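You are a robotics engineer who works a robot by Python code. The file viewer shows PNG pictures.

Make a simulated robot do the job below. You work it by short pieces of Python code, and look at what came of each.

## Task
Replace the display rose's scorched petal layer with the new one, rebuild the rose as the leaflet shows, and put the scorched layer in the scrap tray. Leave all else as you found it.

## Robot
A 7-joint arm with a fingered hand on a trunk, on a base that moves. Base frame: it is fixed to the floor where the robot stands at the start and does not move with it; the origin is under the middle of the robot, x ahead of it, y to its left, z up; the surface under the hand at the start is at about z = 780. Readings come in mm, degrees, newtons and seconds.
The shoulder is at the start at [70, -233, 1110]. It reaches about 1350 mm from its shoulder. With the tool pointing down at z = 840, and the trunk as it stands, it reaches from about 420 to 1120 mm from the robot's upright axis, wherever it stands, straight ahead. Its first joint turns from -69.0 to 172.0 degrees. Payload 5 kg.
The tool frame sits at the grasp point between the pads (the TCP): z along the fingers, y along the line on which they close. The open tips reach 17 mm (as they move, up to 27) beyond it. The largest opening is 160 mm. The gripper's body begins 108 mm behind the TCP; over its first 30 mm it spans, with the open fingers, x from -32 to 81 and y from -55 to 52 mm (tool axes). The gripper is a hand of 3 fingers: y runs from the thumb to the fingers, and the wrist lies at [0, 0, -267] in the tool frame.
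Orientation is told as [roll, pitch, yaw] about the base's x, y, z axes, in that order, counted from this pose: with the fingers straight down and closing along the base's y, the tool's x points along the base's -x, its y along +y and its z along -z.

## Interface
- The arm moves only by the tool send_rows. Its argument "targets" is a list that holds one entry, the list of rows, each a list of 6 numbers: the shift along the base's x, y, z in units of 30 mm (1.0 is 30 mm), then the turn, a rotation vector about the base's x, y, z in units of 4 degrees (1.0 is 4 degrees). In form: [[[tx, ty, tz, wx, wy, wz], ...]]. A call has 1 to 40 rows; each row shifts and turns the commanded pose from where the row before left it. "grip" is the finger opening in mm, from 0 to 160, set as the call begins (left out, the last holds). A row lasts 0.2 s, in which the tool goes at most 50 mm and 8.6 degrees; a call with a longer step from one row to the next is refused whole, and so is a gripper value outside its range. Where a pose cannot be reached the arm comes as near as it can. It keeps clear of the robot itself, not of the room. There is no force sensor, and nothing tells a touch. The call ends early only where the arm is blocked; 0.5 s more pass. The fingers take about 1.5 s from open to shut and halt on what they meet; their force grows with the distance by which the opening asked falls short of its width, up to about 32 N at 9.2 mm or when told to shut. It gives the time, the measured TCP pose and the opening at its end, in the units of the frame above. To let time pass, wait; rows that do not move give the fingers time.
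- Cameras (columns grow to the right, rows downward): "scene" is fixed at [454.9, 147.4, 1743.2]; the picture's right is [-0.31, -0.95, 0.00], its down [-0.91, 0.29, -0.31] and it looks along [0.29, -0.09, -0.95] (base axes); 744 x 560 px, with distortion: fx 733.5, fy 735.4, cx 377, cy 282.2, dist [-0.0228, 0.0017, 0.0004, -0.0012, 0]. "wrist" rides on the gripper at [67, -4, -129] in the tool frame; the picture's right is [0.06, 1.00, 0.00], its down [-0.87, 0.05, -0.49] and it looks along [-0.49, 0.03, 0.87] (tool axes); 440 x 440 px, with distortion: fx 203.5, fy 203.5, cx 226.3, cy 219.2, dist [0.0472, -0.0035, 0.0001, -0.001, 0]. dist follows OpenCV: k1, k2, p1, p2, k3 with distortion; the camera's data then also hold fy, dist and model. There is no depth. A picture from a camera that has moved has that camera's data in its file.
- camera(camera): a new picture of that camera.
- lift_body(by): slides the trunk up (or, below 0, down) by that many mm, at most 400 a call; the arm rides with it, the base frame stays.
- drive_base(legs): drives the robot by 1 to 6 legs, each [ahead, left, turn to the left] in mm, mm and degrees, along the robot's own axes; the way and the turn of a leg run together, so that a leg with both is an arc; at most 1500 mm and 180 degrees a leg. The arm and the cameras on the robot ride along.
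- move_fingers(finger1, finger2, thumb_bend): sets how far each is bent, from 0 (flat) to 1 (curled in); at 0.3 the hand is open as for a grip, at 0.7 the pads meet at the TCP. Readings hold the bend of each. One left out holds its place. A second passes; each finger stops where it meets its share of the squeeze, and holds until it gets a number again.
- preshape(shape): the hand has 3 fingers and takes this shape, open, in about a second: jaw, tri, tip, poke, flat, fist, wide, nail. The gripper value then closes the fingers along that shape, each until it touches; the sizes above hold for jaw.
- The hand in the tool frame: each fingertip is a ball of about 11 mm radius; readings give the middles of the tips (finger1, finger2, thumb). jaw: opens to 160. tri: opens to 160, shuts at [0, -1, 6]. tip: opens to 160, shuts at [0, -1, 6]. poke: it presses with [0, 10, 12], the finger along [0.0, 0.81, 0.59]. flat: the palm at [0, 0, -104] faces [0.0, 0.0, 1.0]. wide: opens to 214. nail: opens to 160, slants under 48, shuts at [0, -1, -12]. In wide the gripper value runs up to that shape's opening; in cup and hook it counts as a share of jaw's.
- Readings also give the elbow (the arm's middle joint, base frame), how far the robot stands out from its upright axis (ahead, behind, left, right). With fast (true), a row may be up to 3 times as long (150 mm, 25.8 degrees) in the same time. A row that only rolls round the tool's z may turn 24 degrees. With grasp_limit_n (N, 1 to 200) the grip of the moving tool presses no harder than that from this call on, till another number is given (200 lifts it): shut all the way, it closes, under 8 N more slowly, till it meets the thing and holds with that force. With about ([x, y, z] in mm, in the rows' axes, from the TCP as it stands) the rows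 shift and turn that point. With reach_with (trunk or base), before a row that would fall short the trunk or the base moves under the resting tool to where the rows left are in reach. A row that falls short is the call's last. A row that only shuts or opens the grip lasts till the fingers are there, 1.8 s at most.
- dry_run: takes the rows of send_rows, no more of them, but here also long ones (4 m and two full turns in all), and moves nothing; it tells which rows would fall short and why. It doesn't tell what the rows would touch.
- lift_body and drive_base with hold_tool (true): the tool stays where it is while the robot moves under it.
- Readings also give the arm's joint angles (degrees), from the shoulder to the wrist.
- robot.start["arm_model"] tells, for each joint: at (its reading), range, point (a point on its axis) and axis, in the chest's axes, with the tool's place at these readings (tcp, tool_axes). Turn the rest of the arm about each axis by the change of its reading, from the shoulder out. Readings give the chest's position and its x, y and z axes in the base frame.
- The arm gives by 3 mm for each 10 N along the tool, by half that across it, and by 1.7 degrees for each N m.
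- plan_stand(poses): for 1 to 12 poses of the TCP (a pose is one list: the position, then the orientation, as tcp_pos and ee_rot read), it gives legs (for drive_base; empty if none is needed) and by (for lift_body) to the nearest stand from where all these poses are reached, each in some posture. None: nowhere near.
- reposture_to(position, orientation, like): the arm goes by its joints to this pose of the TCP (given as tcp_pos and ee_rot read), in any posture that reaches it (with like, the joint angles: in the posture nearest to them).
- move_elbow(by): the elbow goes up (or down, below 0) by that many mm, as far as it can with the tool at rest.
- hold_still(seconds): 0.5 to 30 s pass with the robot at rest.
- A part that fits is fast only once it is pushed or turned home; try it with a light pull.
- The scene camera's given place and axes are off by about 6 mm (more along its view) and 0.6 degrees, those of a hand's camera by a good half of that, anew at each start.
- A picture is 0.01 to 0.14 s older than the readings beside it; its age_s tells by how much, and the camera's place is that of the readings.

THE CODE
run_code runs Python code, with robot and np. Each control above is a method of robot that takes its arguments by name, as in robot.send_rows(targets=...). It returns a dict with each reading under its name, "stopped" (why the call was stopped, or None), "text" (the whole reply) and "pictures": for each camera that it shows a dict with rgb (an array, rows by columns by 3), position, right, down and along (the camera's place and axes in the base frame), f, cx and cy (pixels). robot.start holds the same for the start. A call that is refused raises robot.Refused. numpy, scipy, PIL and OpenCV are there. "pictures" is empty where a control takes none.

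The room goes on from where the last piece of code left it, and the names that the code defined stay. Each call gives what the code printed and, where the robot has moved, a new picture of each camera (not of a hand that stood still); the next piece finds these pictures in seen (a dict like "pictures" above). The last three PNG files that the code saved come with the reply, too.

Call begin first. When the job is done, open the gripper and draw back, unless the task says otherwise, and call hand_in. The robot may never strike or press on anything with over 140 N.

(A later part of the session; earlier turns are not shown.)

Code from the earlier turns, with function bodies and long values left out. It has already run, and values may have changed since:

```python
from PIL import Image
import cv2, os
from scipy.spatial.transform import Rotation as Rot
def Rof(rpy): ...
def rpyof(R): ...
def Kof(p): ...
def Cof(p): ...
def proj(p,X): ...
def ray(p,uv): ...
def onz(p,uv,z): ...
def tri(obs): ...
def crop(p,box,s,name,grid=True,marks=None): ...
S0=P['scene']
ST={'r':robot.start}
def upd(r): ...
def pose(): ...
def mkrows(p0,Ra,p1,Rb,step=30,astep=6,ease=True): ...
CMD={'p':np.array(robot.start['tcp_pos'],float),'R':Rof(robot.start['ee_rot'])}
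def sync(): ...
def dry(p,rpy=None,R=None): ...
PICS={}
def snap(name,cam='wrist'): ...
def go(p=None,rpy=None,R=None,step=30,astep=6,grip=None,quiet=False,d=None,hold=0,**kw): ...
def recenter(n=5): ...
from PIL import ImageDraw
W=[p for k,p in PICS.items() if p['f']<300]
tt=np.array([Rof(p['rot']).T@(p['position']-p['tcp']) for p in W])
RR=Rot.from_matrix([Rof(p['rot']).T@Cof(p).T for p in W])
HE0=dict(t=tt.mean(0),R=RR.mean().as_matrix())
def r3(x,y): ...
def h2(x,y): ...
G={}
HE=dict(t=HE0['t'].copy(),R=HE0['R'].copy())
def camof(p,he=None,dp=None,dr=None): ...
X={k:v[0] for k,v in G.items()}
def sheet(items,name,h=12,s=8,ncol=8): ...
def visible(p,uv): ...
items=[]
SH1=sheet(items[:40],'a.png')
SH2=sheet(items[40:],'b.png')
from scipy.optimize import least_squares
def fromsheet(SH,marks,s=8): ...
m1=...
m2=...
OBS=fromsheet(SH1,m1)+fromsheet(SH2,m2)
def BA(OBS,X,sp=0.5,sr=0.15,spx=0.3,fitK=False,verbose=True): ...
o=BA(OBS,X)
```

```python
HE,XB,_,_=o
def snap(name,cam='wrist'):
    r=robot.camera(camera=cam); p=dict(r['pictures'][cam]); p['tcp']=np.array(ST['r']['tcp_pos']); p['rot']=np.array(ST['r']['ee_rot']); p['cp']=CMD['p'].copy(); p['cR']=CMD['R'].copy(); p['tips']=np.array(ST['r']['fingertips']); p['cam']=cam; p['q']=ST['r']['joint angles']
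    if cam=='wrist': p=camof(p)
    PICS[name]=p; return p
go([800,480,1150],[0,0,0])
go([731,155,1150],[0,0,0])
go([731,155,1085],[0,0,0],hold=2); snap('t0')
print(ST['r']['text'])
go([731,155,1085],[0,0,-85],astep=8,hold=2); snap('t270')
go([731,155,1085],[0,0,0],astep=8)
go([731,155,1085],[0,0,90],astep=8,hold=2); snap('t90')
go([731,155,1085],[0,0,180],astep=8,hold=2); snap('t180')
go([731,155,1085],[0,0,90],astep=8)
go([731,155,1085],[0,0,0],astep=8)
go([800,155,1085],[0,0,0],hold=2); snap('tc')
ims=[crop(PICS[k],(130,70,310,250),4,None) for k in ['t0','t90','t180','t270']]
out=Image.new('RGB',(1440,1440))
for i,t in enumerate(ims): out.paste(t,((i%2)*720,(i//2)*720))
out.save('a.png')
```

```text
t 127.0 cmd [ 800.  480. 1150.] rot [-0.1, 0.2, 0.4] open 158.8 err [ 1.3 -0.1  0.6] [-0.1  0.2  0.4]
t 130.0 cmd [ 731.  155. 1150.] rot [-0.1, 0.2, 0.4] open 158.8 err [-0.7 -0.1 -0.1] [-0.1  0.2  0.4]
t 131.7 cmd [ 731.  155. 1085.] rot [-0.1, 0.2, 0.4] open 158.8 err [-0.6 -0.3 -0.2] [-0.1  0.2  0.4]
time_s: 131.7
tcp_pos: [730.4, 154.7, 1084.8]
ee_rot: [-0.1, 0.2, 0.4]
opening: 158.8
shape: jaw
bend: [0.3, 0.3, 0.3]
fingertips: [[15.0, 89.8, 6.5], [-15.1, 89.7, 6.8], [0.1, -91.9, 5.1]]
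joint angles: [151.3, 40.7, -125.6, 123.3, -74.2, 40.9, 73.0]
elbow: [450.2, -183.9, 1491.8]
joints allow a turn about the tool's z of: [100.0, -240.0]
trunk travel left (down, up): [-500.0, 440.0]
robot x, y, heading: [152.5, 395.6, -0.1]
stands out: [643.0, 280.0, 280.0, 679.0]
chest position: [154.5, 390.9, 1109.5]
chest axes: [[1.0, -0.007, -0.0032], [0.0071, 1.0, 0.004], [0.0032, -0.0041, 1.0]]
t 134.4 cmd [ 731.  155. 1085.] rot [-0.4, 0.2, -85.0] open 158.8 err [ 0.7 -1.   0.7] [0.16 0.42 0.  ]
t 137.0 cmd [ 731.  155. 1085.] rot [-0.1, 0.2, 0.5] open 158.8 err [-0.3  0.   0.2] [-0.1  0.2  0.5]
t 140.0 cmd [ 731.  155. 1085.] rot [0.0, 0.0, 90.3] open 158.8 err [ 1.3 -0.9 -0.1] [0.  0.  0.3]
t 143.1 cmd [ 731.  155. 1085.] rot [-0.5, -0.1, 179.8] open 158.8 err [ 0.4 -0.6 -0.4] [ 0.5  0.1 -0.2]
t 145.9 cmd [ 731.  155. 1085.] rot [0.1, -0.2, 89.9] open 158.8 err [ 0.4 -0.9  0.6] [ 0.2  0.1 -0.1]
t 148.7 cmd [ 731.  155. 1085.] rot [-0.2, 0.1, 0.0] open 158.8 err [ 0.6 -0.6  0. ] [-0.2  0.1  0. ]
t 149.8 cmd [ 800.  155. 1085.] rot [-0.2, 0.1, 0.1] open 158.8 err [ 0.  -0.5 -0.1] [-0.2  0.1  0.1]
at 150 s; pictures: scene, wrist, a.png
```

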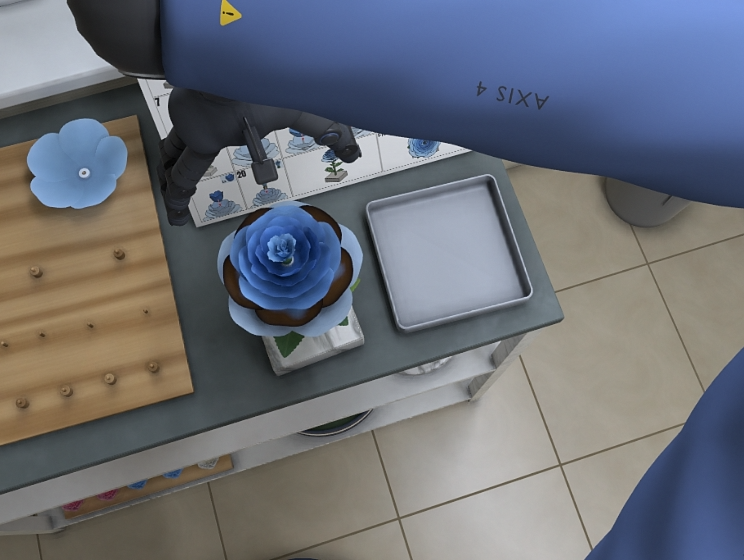

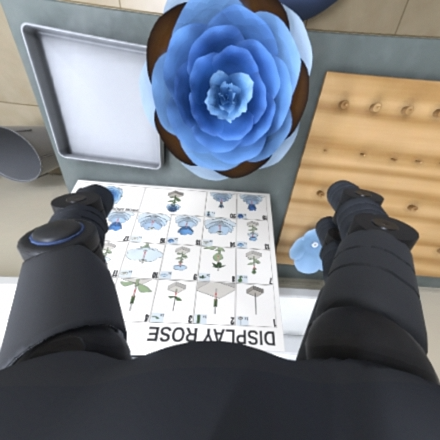

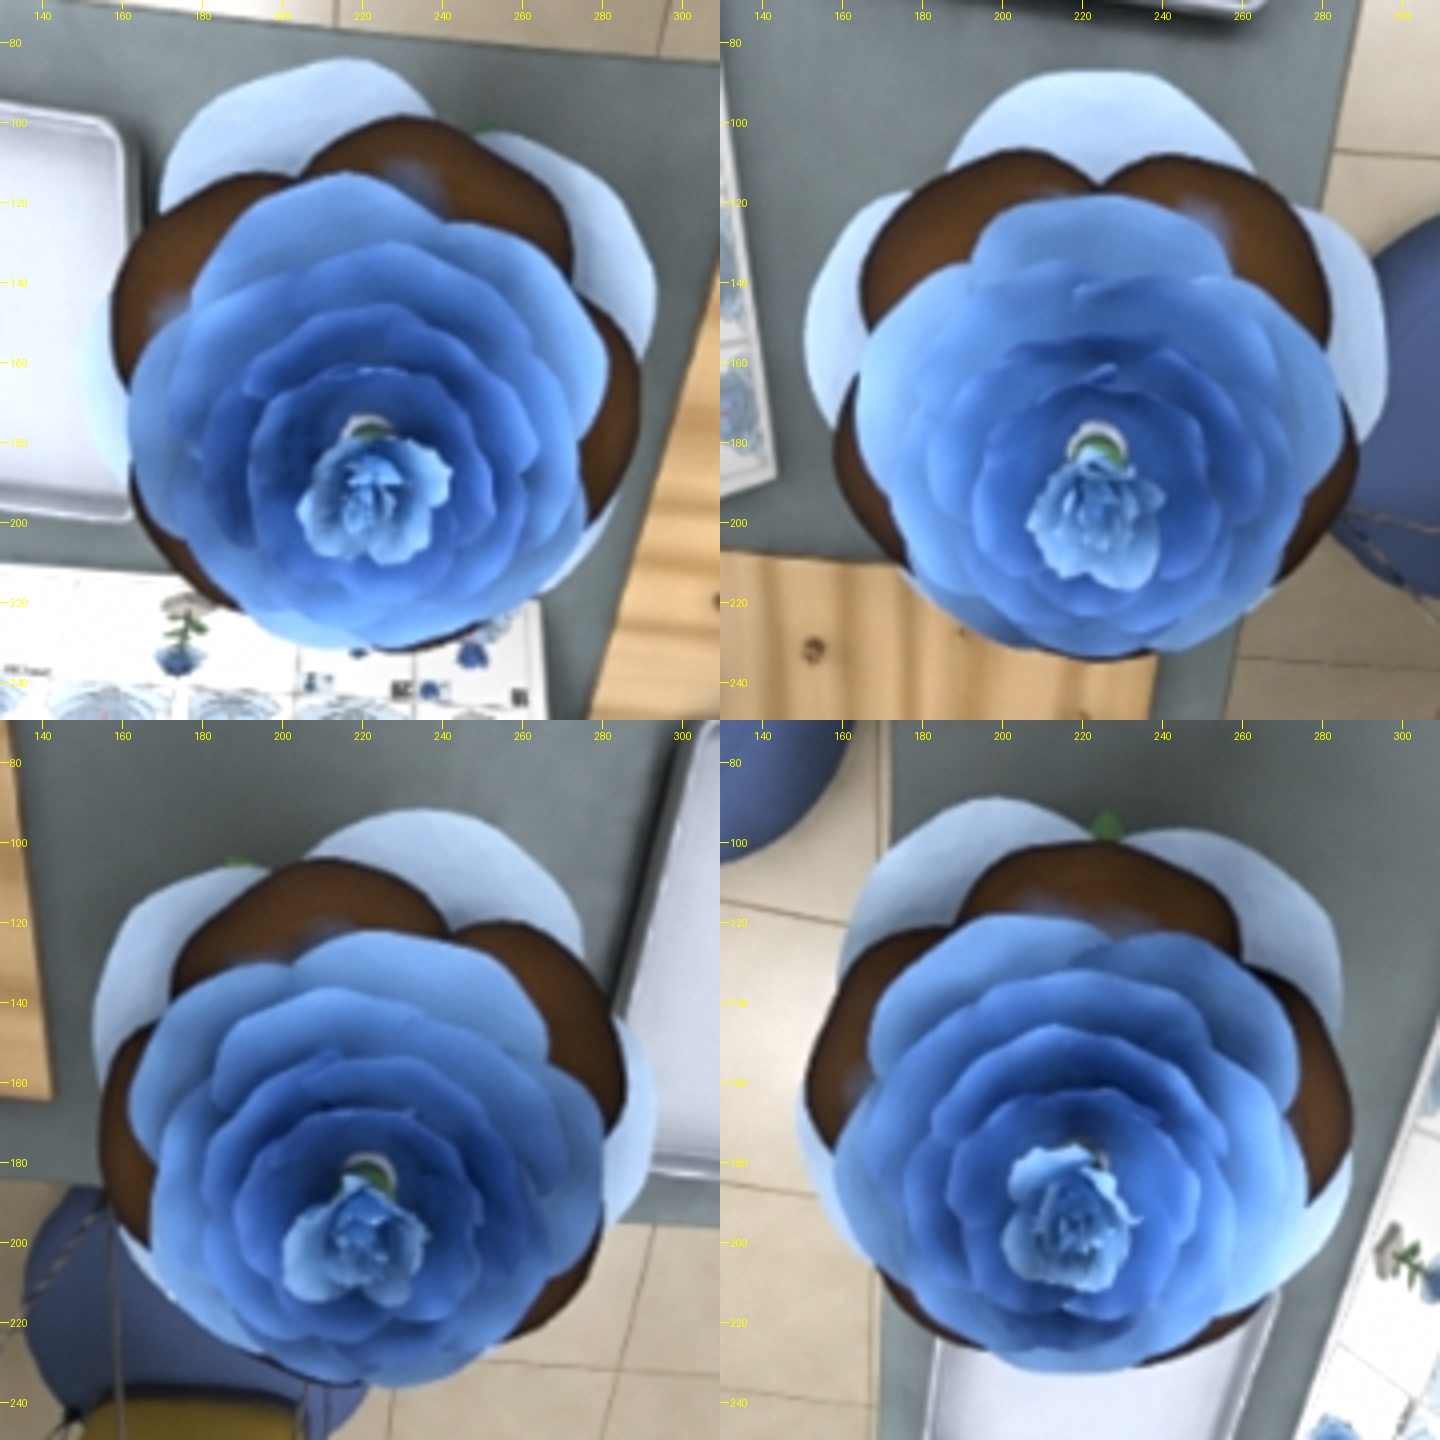

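```python
go([731,155,1130],[0,0,0])
for p,rpy in [([731,100,1100],[0,-55,90]),([731,210,1100],[0,-55,-80]),([700,100,1100],[0,-55,60]),([700,155,1100],[0,-50,0])]:
    print(p,rpy); dry(p,rpy)
```

```text
t 150.9 cmd [ 731.  155. 1130.] rot [0.0, -0.2, 0.2] open 158.8 err [-0.3 -0.2 -1.1] [ 0.  -0.2  0.2]
[731, 100, 1100] [0, -55, 90]
every row is in reach
fingertips at the last pose, as now bent (base frame): [[641.0, 96.0, 1085.0], [641.0, 115.0, 1109.0], [823.0, 103.0, 1098.0]]
[731, 210, 1100] [0, -55, -80]
every row is in reach
fingertips at the last pose, as now bent (base frame): [[820.0, 228.0, 1085.0], [823.0, 210.0, 1109.0], [642.0, 190.0, 1098.0]]
[700, 100, 1100] [0, -55, 60]
every row is in reach
fingertips at the last pose, as now bent (base frame): [[621.0, 142.0, 1085.0], [630.0, 157.0, 1109.0], [782.0, 57.0, 1098.0]]
[700, 155, 1100] [0, -50, 0]
would fall short: row 3 (row 3: joint 1, 4 at its end (1 is at the shoulder); short by 15.0 mm and 16.0 degrees; the last pose is in reach with the trunk moved by -150.0 mm; with reach_with the robot looks for a place from which the rows are in reach)
fingertips at the last pose, as now bent (base frame): [[696.0, 245.0, 1086.0], [716.0, 245.0, 1108.0], [704.0, 63.0, 1098.0]]
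at 151 s; pictures: scene, wrist
```

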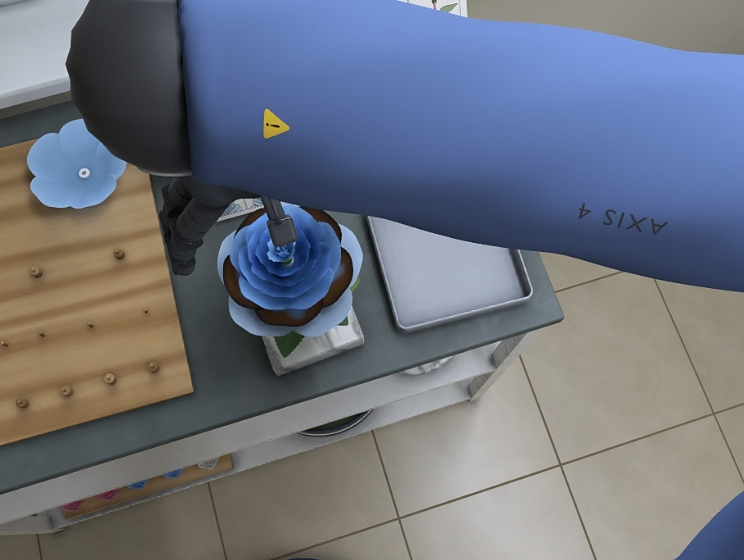

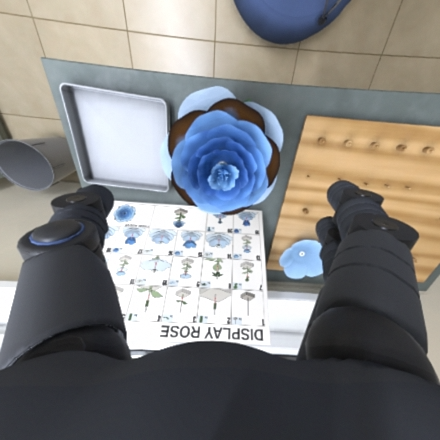

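```python
go([731,155,1130],[0,0,90],astep=8)
go([731,155,1085],[0,-28,90],hold=2); snap('u90')
go([731,165,1050],[0,-58,90],hold=2); snap('v90')
go([731,155,1100],[0,-28,90])
go([731,155,1100],[0,0,0],astep=8)
go([731,155,1085],[0,-25,0],hold=2); snap('u0')
go([731,155,1085],[0,-28,-80],hold=2); snap('u280')
go([731,145,1050],[0,-58,-80],hold=2); snap('v280')
go([731,155,1110],[0,-28,-80])
go([731,155,1110],[0,0,0])
for n,k in zip('ab',['v90','v280']):
    crop(PICS[k],(110,60,340,250),6,n+'.png')
ims=[crop(PICS[k],(130,90,310,270),4,None) for k in ['u0','u90','u280']]+[crop(PICS['tc'],(140,10,320,190),4,None)]
out=Image.new('RGB',(1440,1440))
for i,t in enumerate(ims): out.paste(t,((i%2)*720,(i//2)*720))
out.save('c.png')
```

```text
t 153.6 cmd [ 731.  155. 1130.] rot [-0.1, -0.1, 90.1] open 158.8 err [ 0.2 -1.6  1. ] [ 0.1 -0.1  0.1]
t 155.2 cmd [ 731.  155. 1085.] rot [-0.1, -28.0, 90.2] open 158.8 err [-1.2 -1.2 -0.1] [ 0.   -0.09  0.15]
t 157.0 cmd [ 731.  165. 1050.] rot [-0.4, -57.7, 90.4] open 158.8 err [-0.9 -0.2  0.7] [-0.3  -0.21  0.06]
t 158.6 cmd [ 731.  155. 1100.] rot [-0.2, -27.9, 89.6] open 158.8 err [-0.8 -1.5 -0.3] [-0.1  -0.18 -0.49]
t 161.5 cmd [ 731.  155. 1100.] rot [-0.3, 0.0, 0.0] open 158.8 err [-1.  -1.7  0. ] [-0.3  0.   0. ]
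t 163.0 cmd [ 731.  155. 1085.] rot [-0.3, -24.7, 0.2] open 158.8 err [-0.6  0.5  0.8] [-0.27  0.3   0.07]
t 166.4 cmd [ 731.  155. 1085.] rot [-0.5, -27.9, -79.7] open 158.8 err [-0.6 -1.1 -0.2] [0.02 0.45 0.07]
t 168.3 cmd [ 731.  145. 1050.] rot [-0.1, -57.9, -79.9] open 158.8 err [-0.8 -1.4  0.1] [0.09 0.07 0.02]
t 169.9 cmd [ 731.  155. 1110.] rot [-0.3, -28.0, -79.7] open 158.8 err [-1.  -0.1  0.4] [-0.05  0.26  0.16]
t 173.2 cmd [ 731.  155. 1110.] rot [-0.1, 0.1, 0.1] open 158.8 err [-0.9  0.   0.1] [-0.1  0.1  0.1]
at 173 s; pictures: scene, wrist, a.png, b.png, c.png
```

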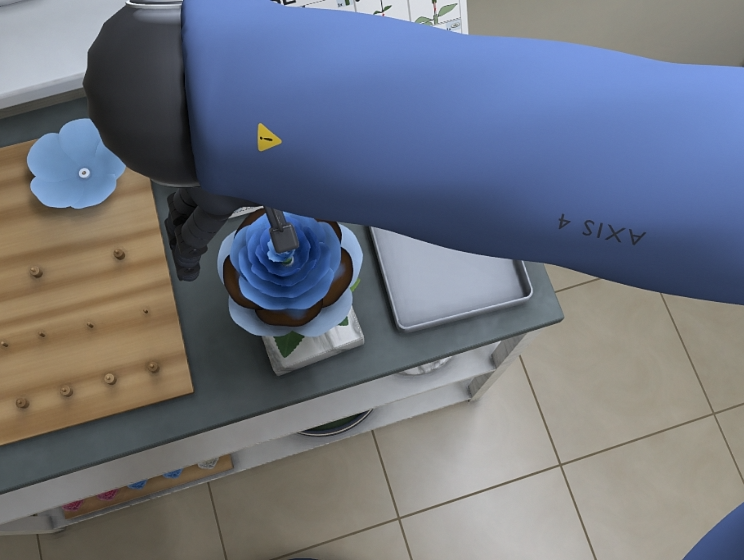

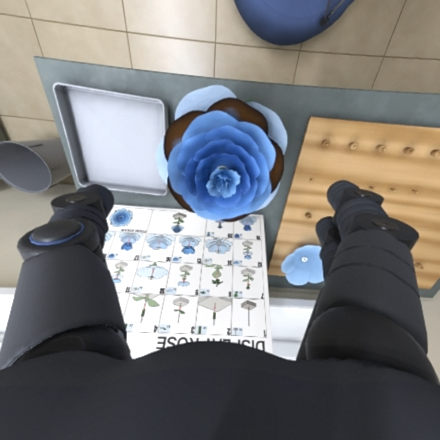

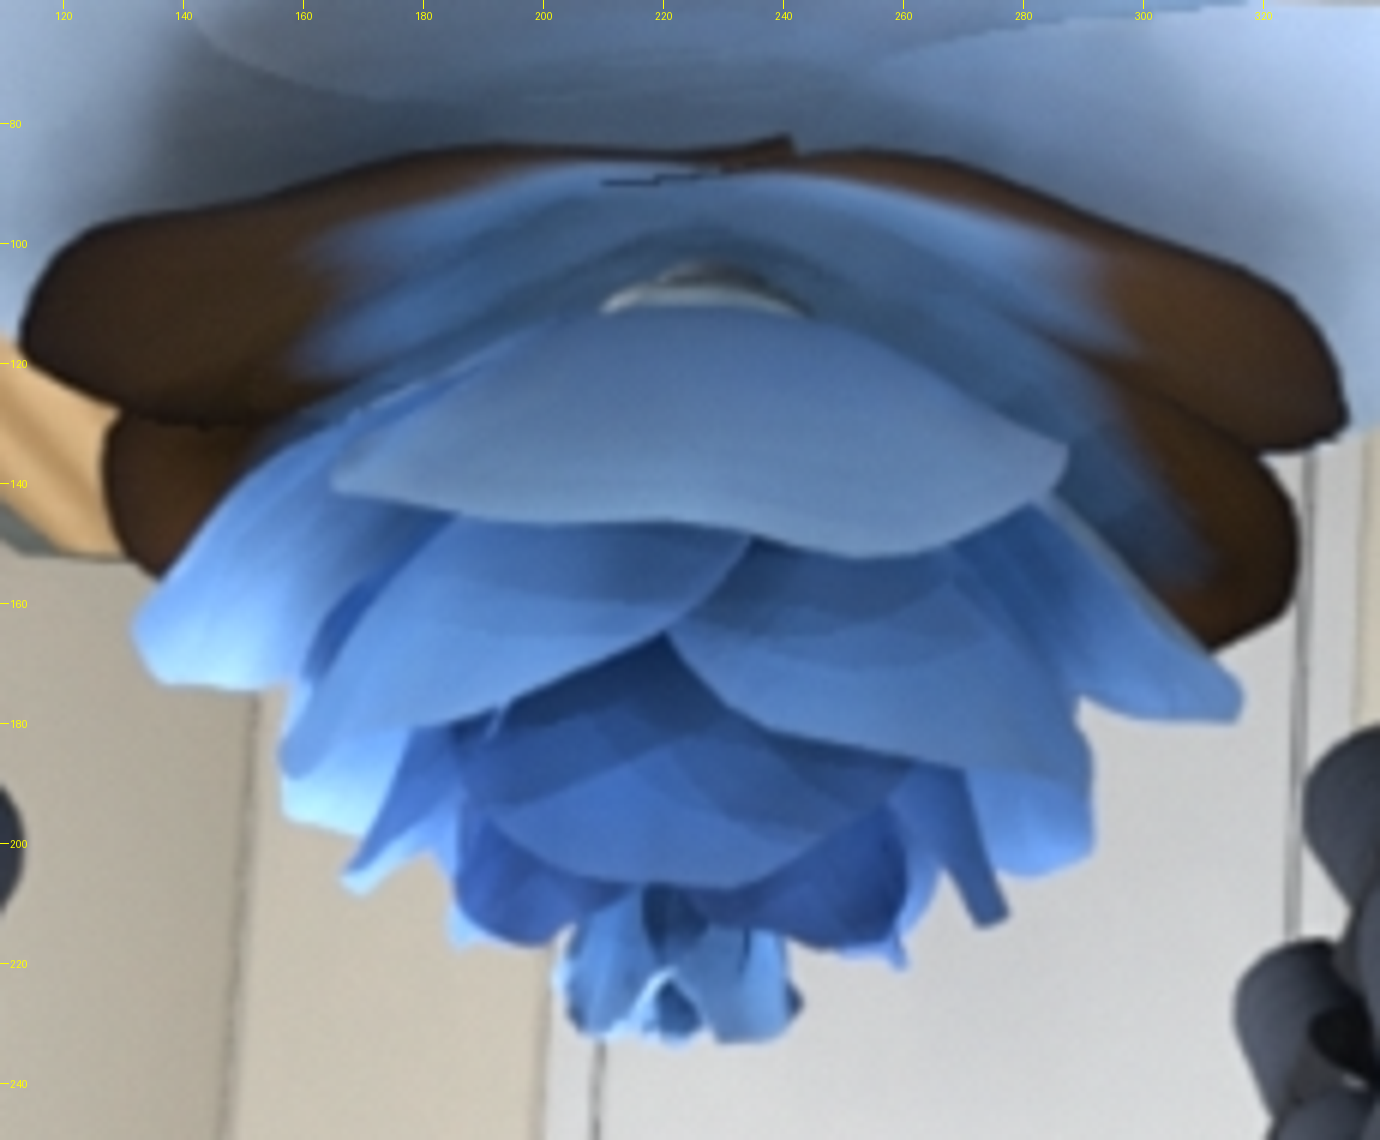

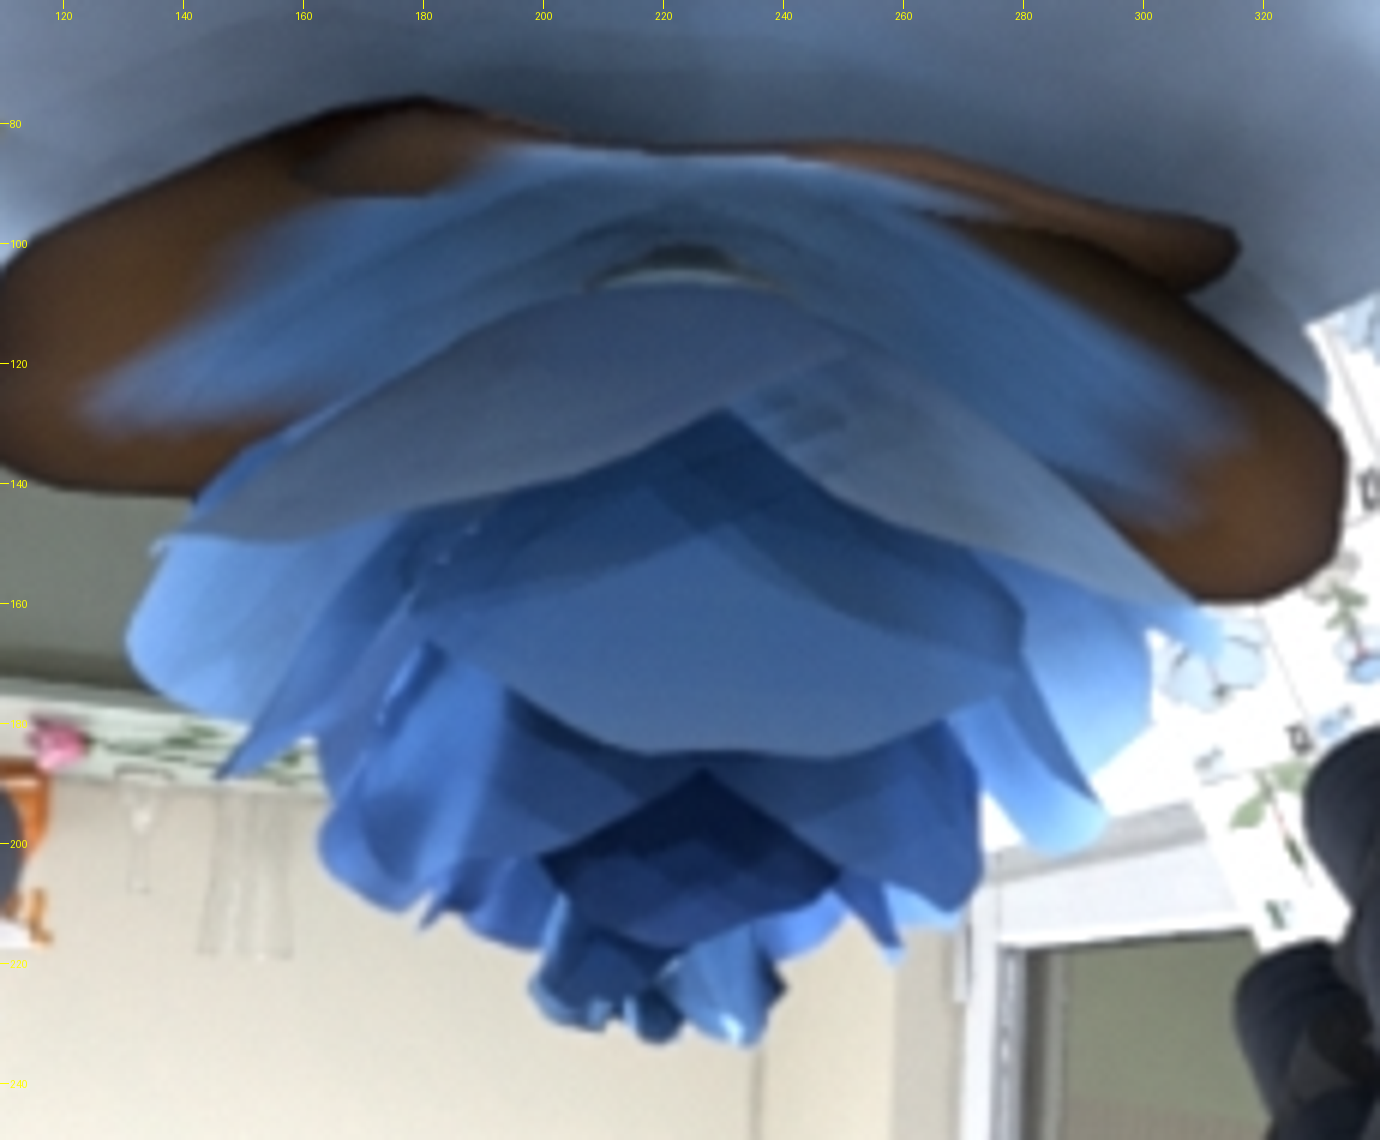

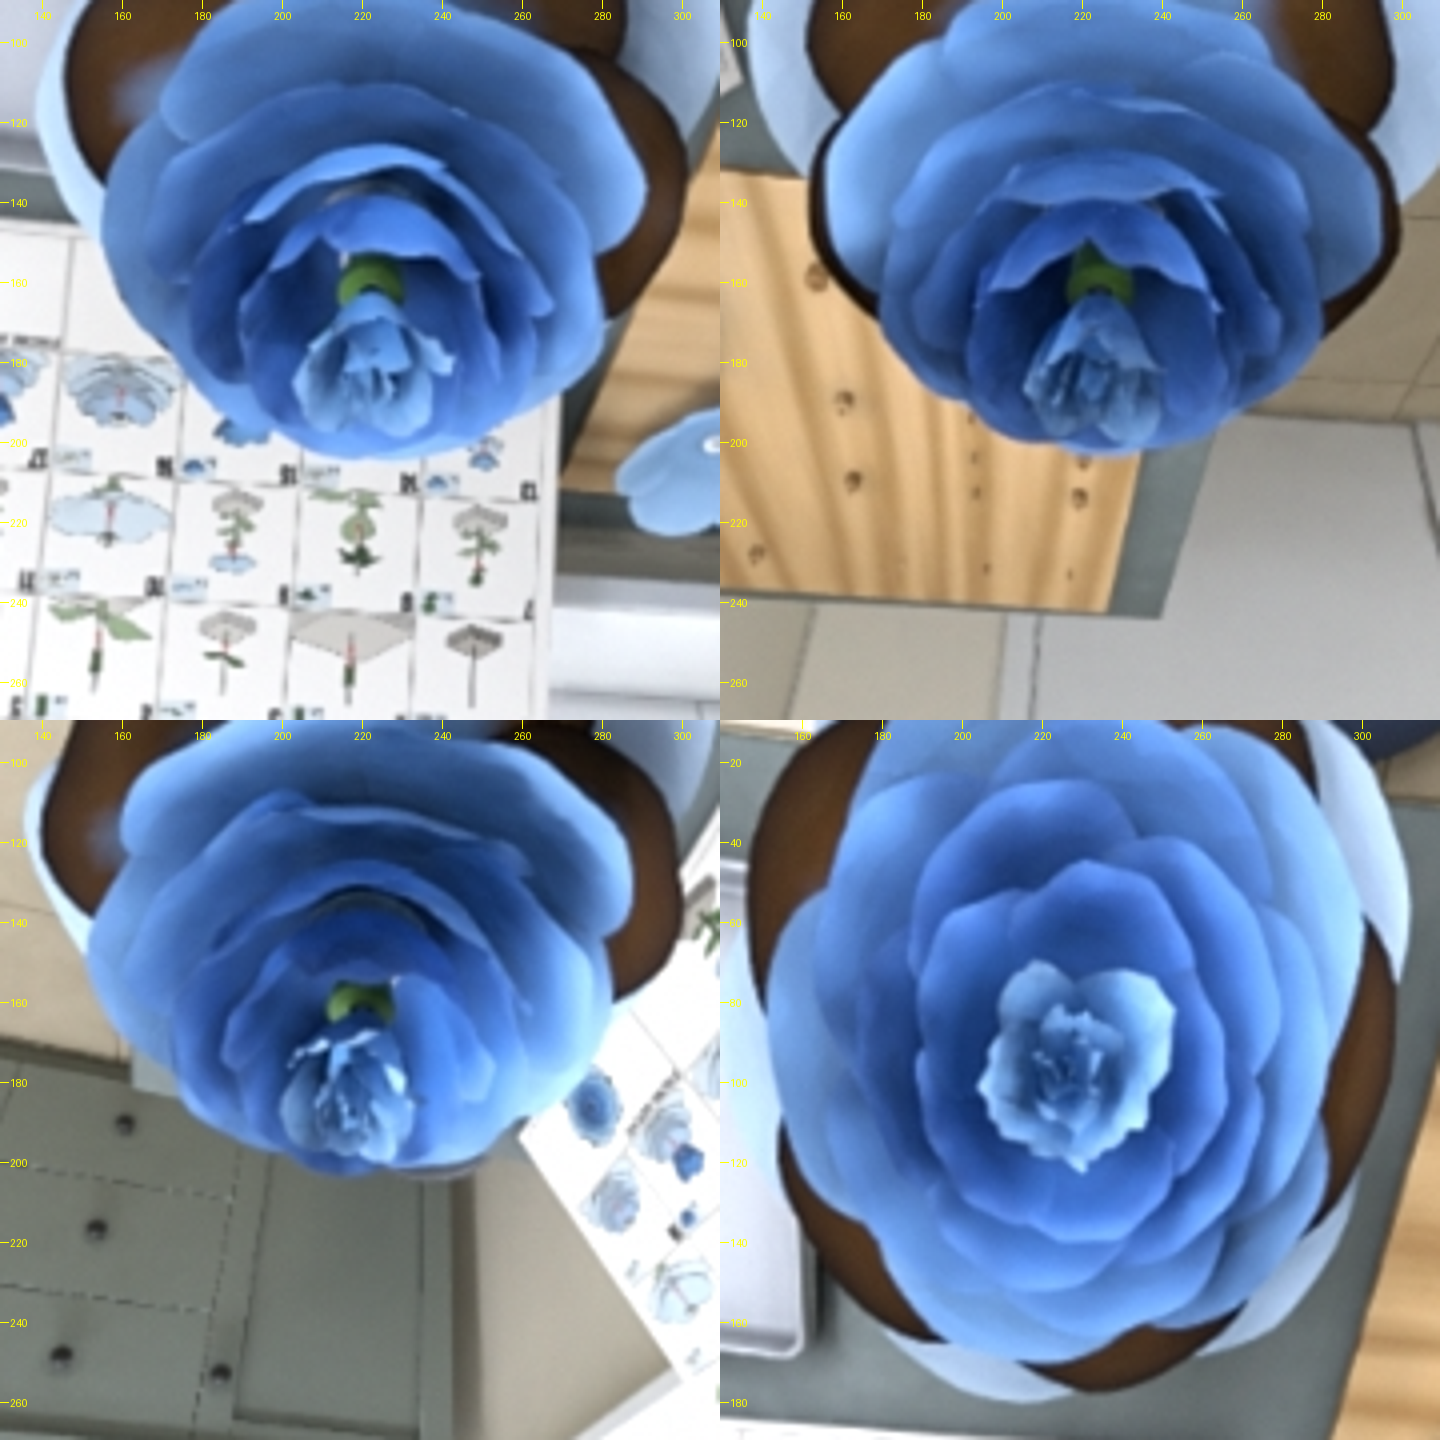

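```python
print(tri([(PICS['u0'],(222.5,161)),(PICS['u90'],(224.3,161)),(PICS['u280'],(219.3,161))]))
print(tri([(PICS['t0'],(222,180.5)),(PICS['t90'],(223.7,182)),(PICS['t180'],(221.7,185.5))]))
AX=np.array([729.5,155.])
def onaxisplane(p,uv,ax=None):
    ax=AX if ax is None else ax
    o,d=ray(p,uv); n=np.r_[ax-p['position'][:2],0]; n/=np.linalg.norm(n)
    t=(np.r_[ax,0]-o)@n/(d@n); Xp=o+d*t; s=np.cross([0,0,1],n)
    return np.array([(Xp-np.r_[ax,0])@s,Xp[2]])
for k,L in {'v90':dict(budtop=(222,233),budL=(202,223),budR=(243,226),L6L=(185,216),L6R=(260,220),L5L=(167,206),L5R=(276,213),L4L=(157,190),L4R=(291,201),L3L=(132,165),L3R=(316,178),L2L=(113,116),L2R=(334,129),spL=(210,111),spR=(244,112)),
  'v280':dict(budtop=(219,233),budL=(197.5,224),budR=(240,224),L6L=(180,214),L6R=(259,220),L5L=(163,200),L5R=(273,206),L4L=(146,189),L4R=(293,196),L3L=(130,166),L3R=(313,167),L2R=(334,140),spL=(207,107),spR=(240,108))}.items():
    print(k,PICS[k]['position'])
    for n,uv in L.items(): print('  ',n,onaxisplane(PICS[k],uv))
```

```text
(array([ 728.69,  154.64, 1031.67]), [array([-0.2,  0.4]), array([ 1.1, -0.1]), array([ 0.8, -0.2])])
(array([ 728.58,  154.74, 1023.33]), [array([-0.5, -0.1]), array([0.3, 0.6]), array([ 0. , -0.5])])
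v90 [ 731.15   13.89 1062.75]
   budtop [   0.57 1066.22]
   budL [ -13.59 1060.04]
   budR [  14.88 1060.63]
   L6L [ -25.52 1055.82]
   L6R [  26.52 1055.84]
   L5L [ -38.18 1049.6 ]
   L5R [  37.46 1050.37]
   L4L [ -45.62 1038.95]
   L4R [  47.59 1041.41]
   L3L [ -63.38 1022.81]
   L3R [  64.38 1024.33]
   L2L [-77.81 990.17]
   L2R [ 75.41 989.16]
   spL [-12.24 981.43]
   spR [ 11.6  980.55]
v280 [ 704.61  293.79 1062.75]
   budtop [  -0.26 1066.32]
   budL [ -15.37 1060.89]
   budR [  13.96 1059.35]
   L6L [ -27.7  1054.65]
   L6R [  27.08 1055.87]
   L5L [ -39.76 1045.67]
   L5R [  36.45 1045.56]
   L4L [ -51.59 1038.82]
   L4R [  50.19 1037.77]
   L3L [ -63.12 1023.78]
   L3R [  63.4  1016.54]
   L2R [ 77.31 996.66]
   spL [-13.2  978.93]
   spR [  9.89 977.94]
at 173 s; pictures: none, as the robot has not moved
```

```python
xs=np.array(S0['along']);zs=-np.array(S0['right']);zs=zs-xs*(zs@xs);xs/=np.linalg.norm(xs);zs/=np.linalg.norm(zs);ys=np.cross(zs,xs)
Rs=np.c_[xs,ys,zs]; ps=S0['position']+xs*380
print(ps,rpyof(Rs))
go([700,130,1200],[0,0,70],astep=8)
dry(ps,R=Rs)
```

```text
[ 566.24  111.68 1381.64] [-90.01 -72.08 162.21]
t 175.4 cmd [ 700.  130. 1200.] rot [-0.2, 0.1, 70.3] open 158.8 err [ 0.2 -0.9  0.1] [-0.16 -0.15  0.3 ]
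every row is in reach
fingertips at the last pose, as now bent (base frame): [[491.0, 142.0, 1340.0], [483.0, 146.0, 1368.0], [651.0, 90.0, 1410.0]]
at 175 s; pictures: scene, wrist
```

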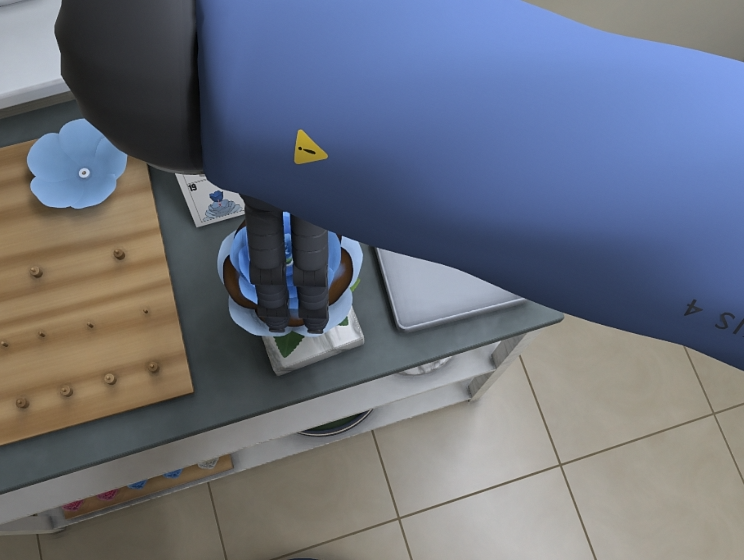

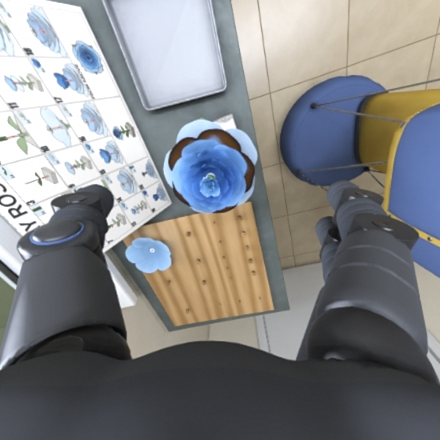

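```python
go(ps,R=Rs,astep=8)
ims=[]
for sh,gs in [('jaw',[130,80,50,28]),('nail',[48,25])]:
    upd(robot.preshape(shape=sh))
    for g in gs:
        r=go(grip=g,hold=2,quiet=True); a=snap(f'side_{sh}_{g}','scene'); print(sh,g,r['fingertips'])
        ims.append(crop(a,(330,110,630,450),2,None))
out=Image.new('RGB',(1800,1360))
for i,t in enumerate(ims): out.paste(t,((i%3)*600,(i//3)*680))
out.save('a.png')
```

```text
t 178.3 cmd [ 566.24  111.68 1381.64] rot [-90.1, -71.8, 162.2] open 158.8 err [ 1.16 -0.38  0.46] [-0.06 -0.27 -0.1 ]
jaw 130 [[15.1, 75.5, 5.7], [-15.3, 75.5, 6.4], [-0.3, -76.4, 5.1]]
jaw 80 [[14.8, 49.4, 5.5], [-15.7, 49.6, 5.6], [-0.1, -51.4, 4.6]]
jaw 50 [[15.1, 34.2, 6.5], [-15.1, 34.7, 6.3], [-0.3, -37.5, 5.1]]
jaw 28 [[15.2, 24.1, 6.4], [-15.0, 24.2, 5.9], [-0.6, -26.0, 5.0]]
nail 48 [[15.7, 34.2, -12.1], [-14.5, 34.7, -11.8], [0.3, -35.8, -12.6]]
nail 25 [[15.0, 23.0, -12.0], [-14.5, 22.9, -12.5], [-0.4, -23.2, -13.1]]
at 191 s; pictures: scene, wrist, a.png
```

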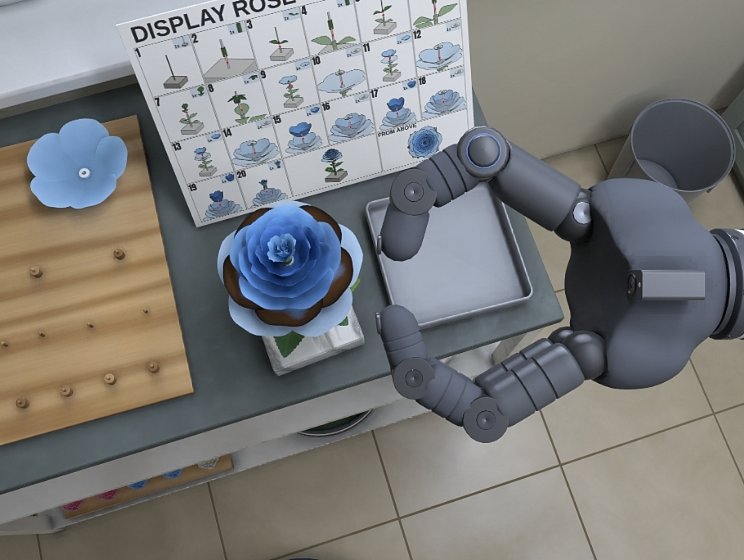

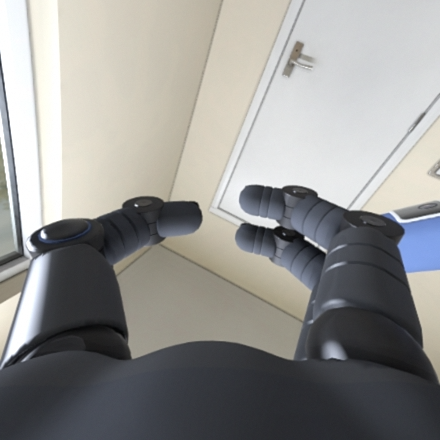

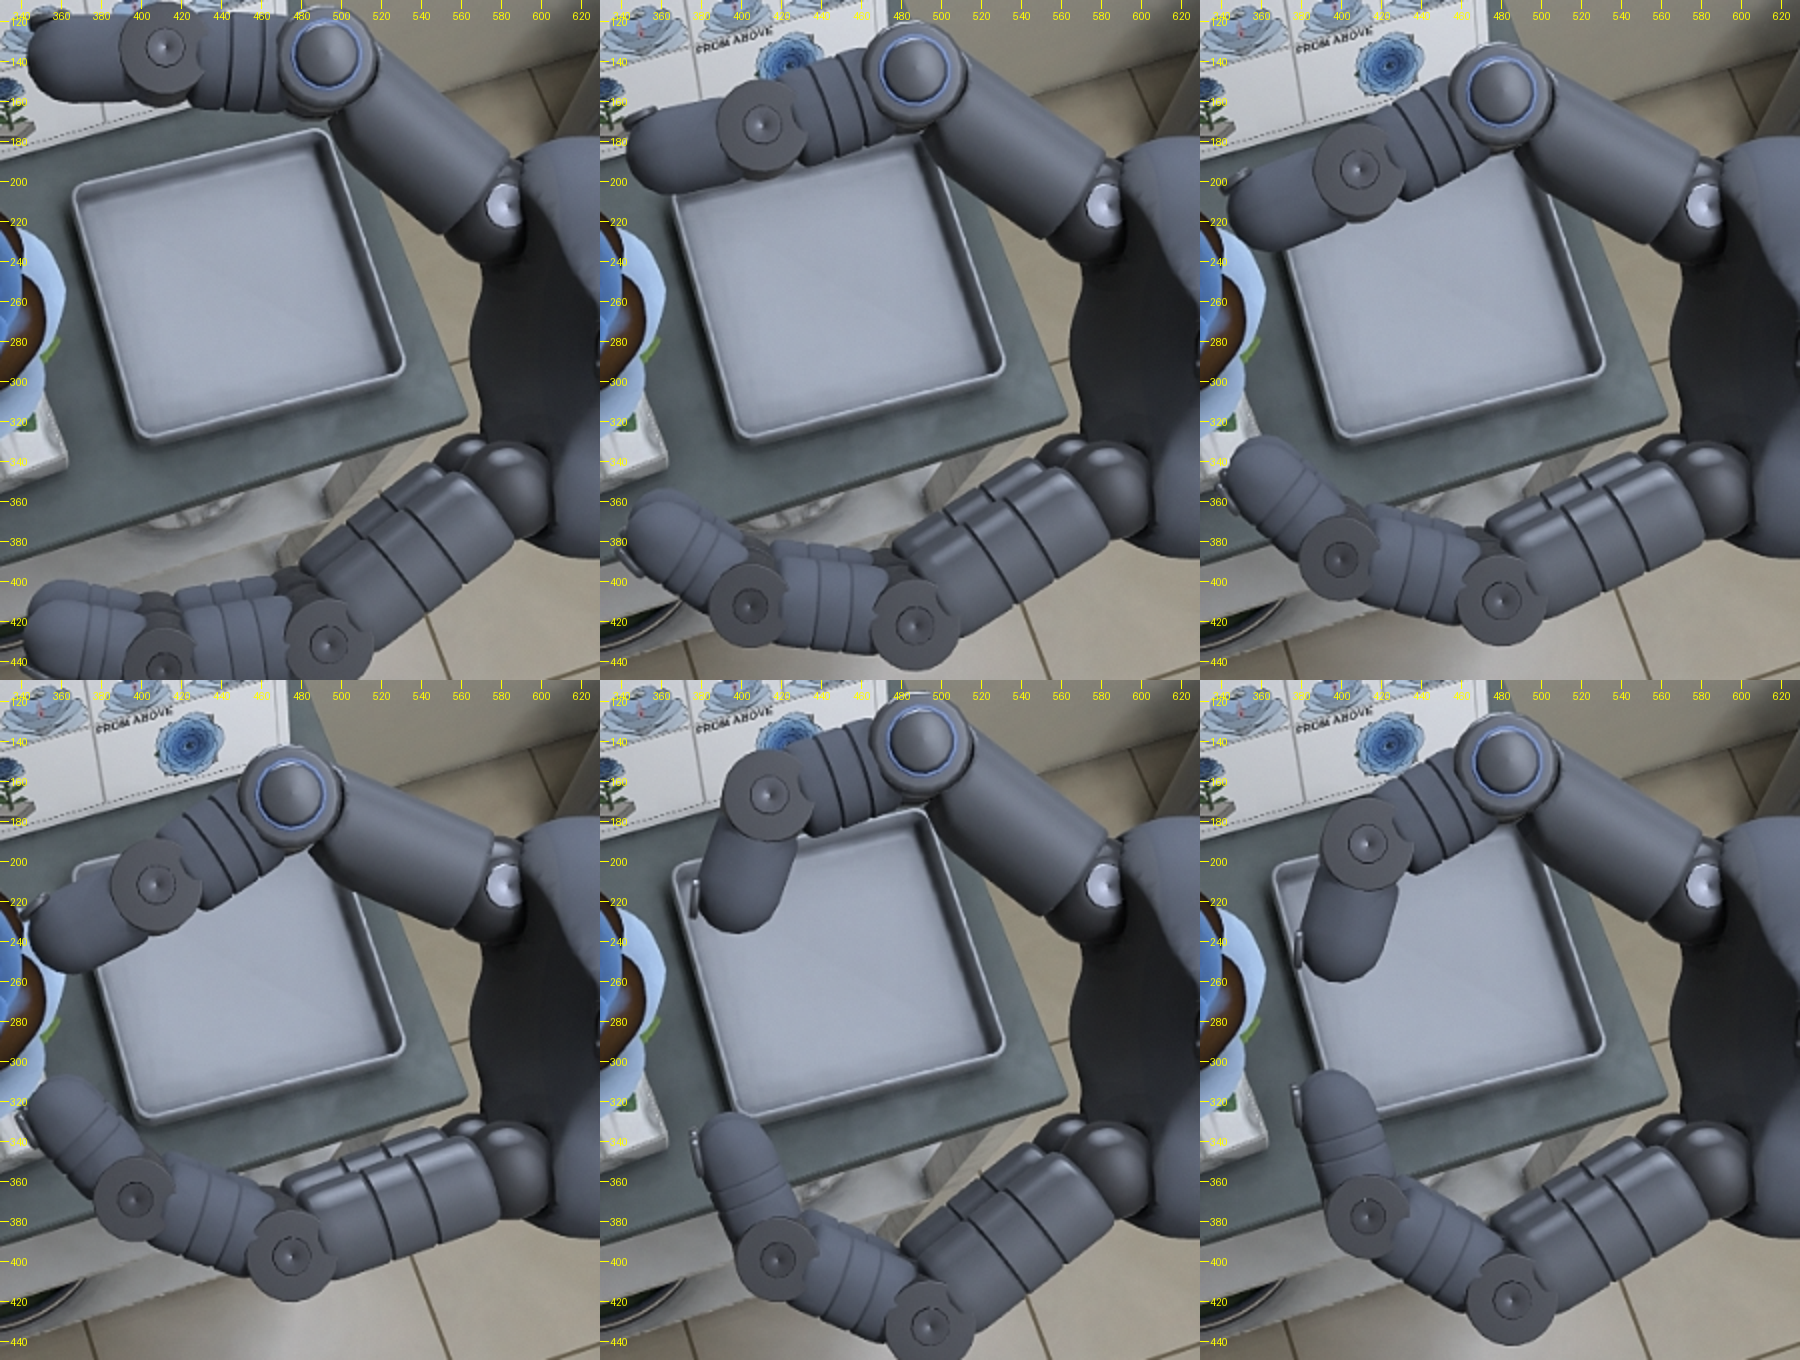

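```python
upd(robot.preshape(shape='jaw'))
go([700,130,1200],[0,0,70],astep=8)
go([729,155,1130],[0,0,0],astep=8)
AX=np.array([728.65,154.7])
def rect(p,z,c,half=45,s=10,rings=(),enh=True):
    n=int(2*half*s); g=(np.arange(n)+.5)/s-half
    # picture: right = +x, up = +y
    XX,YY=np.meshgrid(c[0]+g,c[1]-g)
    Pw=np.c_[XX.ravel(),YY.ravel(),np.full(n*n,z)]
    Xc=(Pw-p['position'])@Cof(p).T; x=Xc[:,0]/Xc[:,2];y=Xc[:,1]/Xc[:,2]; r2=x*x+y*y; k=p['dist']
    f=1+k[0]*r2+k[1]*r2*r2
    u=p['f']*(x*f+2*k[2]*x*y+k[3]*(r2+2*x*x))+p['cx']; v=p['fy']*(y*f+k[2]*(r2+2*y*y)+2*k[3]*x*y)+p['cy']
    a=cv2.remap(p['rgb'],u.reshape(n,n).astype(np.float32),v.reshape(n,n).astype(np.float32),cv2.INTER_CUBIC)
    if enh:
        b=a.astype(np.float32); a=np.clip(b+1.5*(b-cv2.GaussianBlur(b,(0,0),3*s)),0,255).astype(np.uint8)
    im=Image.fromarray(a); d=ImageDraw.Draw(im); m=n/2
    for r in rings:
        for t in range(0,360,10):
            x_,y_=m+r*s*np.cos(np.radians(t)),m-r*s*np.sin(np.radians(t)); d.ellipse([x_-1.5,y_-1.5,x_+1.5,y_+1.5],fill=(255,0,0))
            if t%30==0 and r==rings[-1]: d.text((x_+3,y_),str(t),fill=(255,255,0))
    d.line([m-5,m,m+5,m],fill=(255,0,0)); d.line([m,m-5,m,m+5],fill=(255,0,0))
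    return im
def tile(ims,nc,name):
    w,h=ims[0].size; out=Image.new('RGB',(w*nc,h*((len(ims)+nc-1)//nc)))
    for i,t in enumerate(ims): out.paste(t,((i%nc)*w,(i//nc)*h))
    out.save(name)
tile([rect(PICS[k],1052,AX,45,7,(14,26,38)) for k in ['tc','t0','t90','t180','t270','u0']],3,'a.png')
for r_ in (19,21,23,25):
    o_,d_=ray(PICS['u90'],(221.7,149)); ts=np.linspace(50,250,2000); Pp=o_+ts[:,None]*d_; rr=np.linalg.norm(Pp[:,:2]-AX,axis=1); i=np.argmax(rr<r_); print(r_,Pp[i])
```

```text
t 194.7 cmd [ 700.  130. 1200.] rot [0.2, -0.2, 70.3] open 159.8 err [ 2.  -2.   1.8] [0.26 0.12 0.3 ]
t 196.9 cmd [ 729.  155. 1130.] rot [-0.2, 0.1, -0.2] open 159.8 err [-0.6 -0.9 -1.2] [-0.2  0.1 -0.2]
19 [ 732.33  136.06 1039.54]
21 [ 732.31  134.06 1042.04]
23 [ 732.28  132.   1044.62]
25 [ 732.26  130.   1047.12]
at 197 s; pictures: scene, wrist, a.png
```

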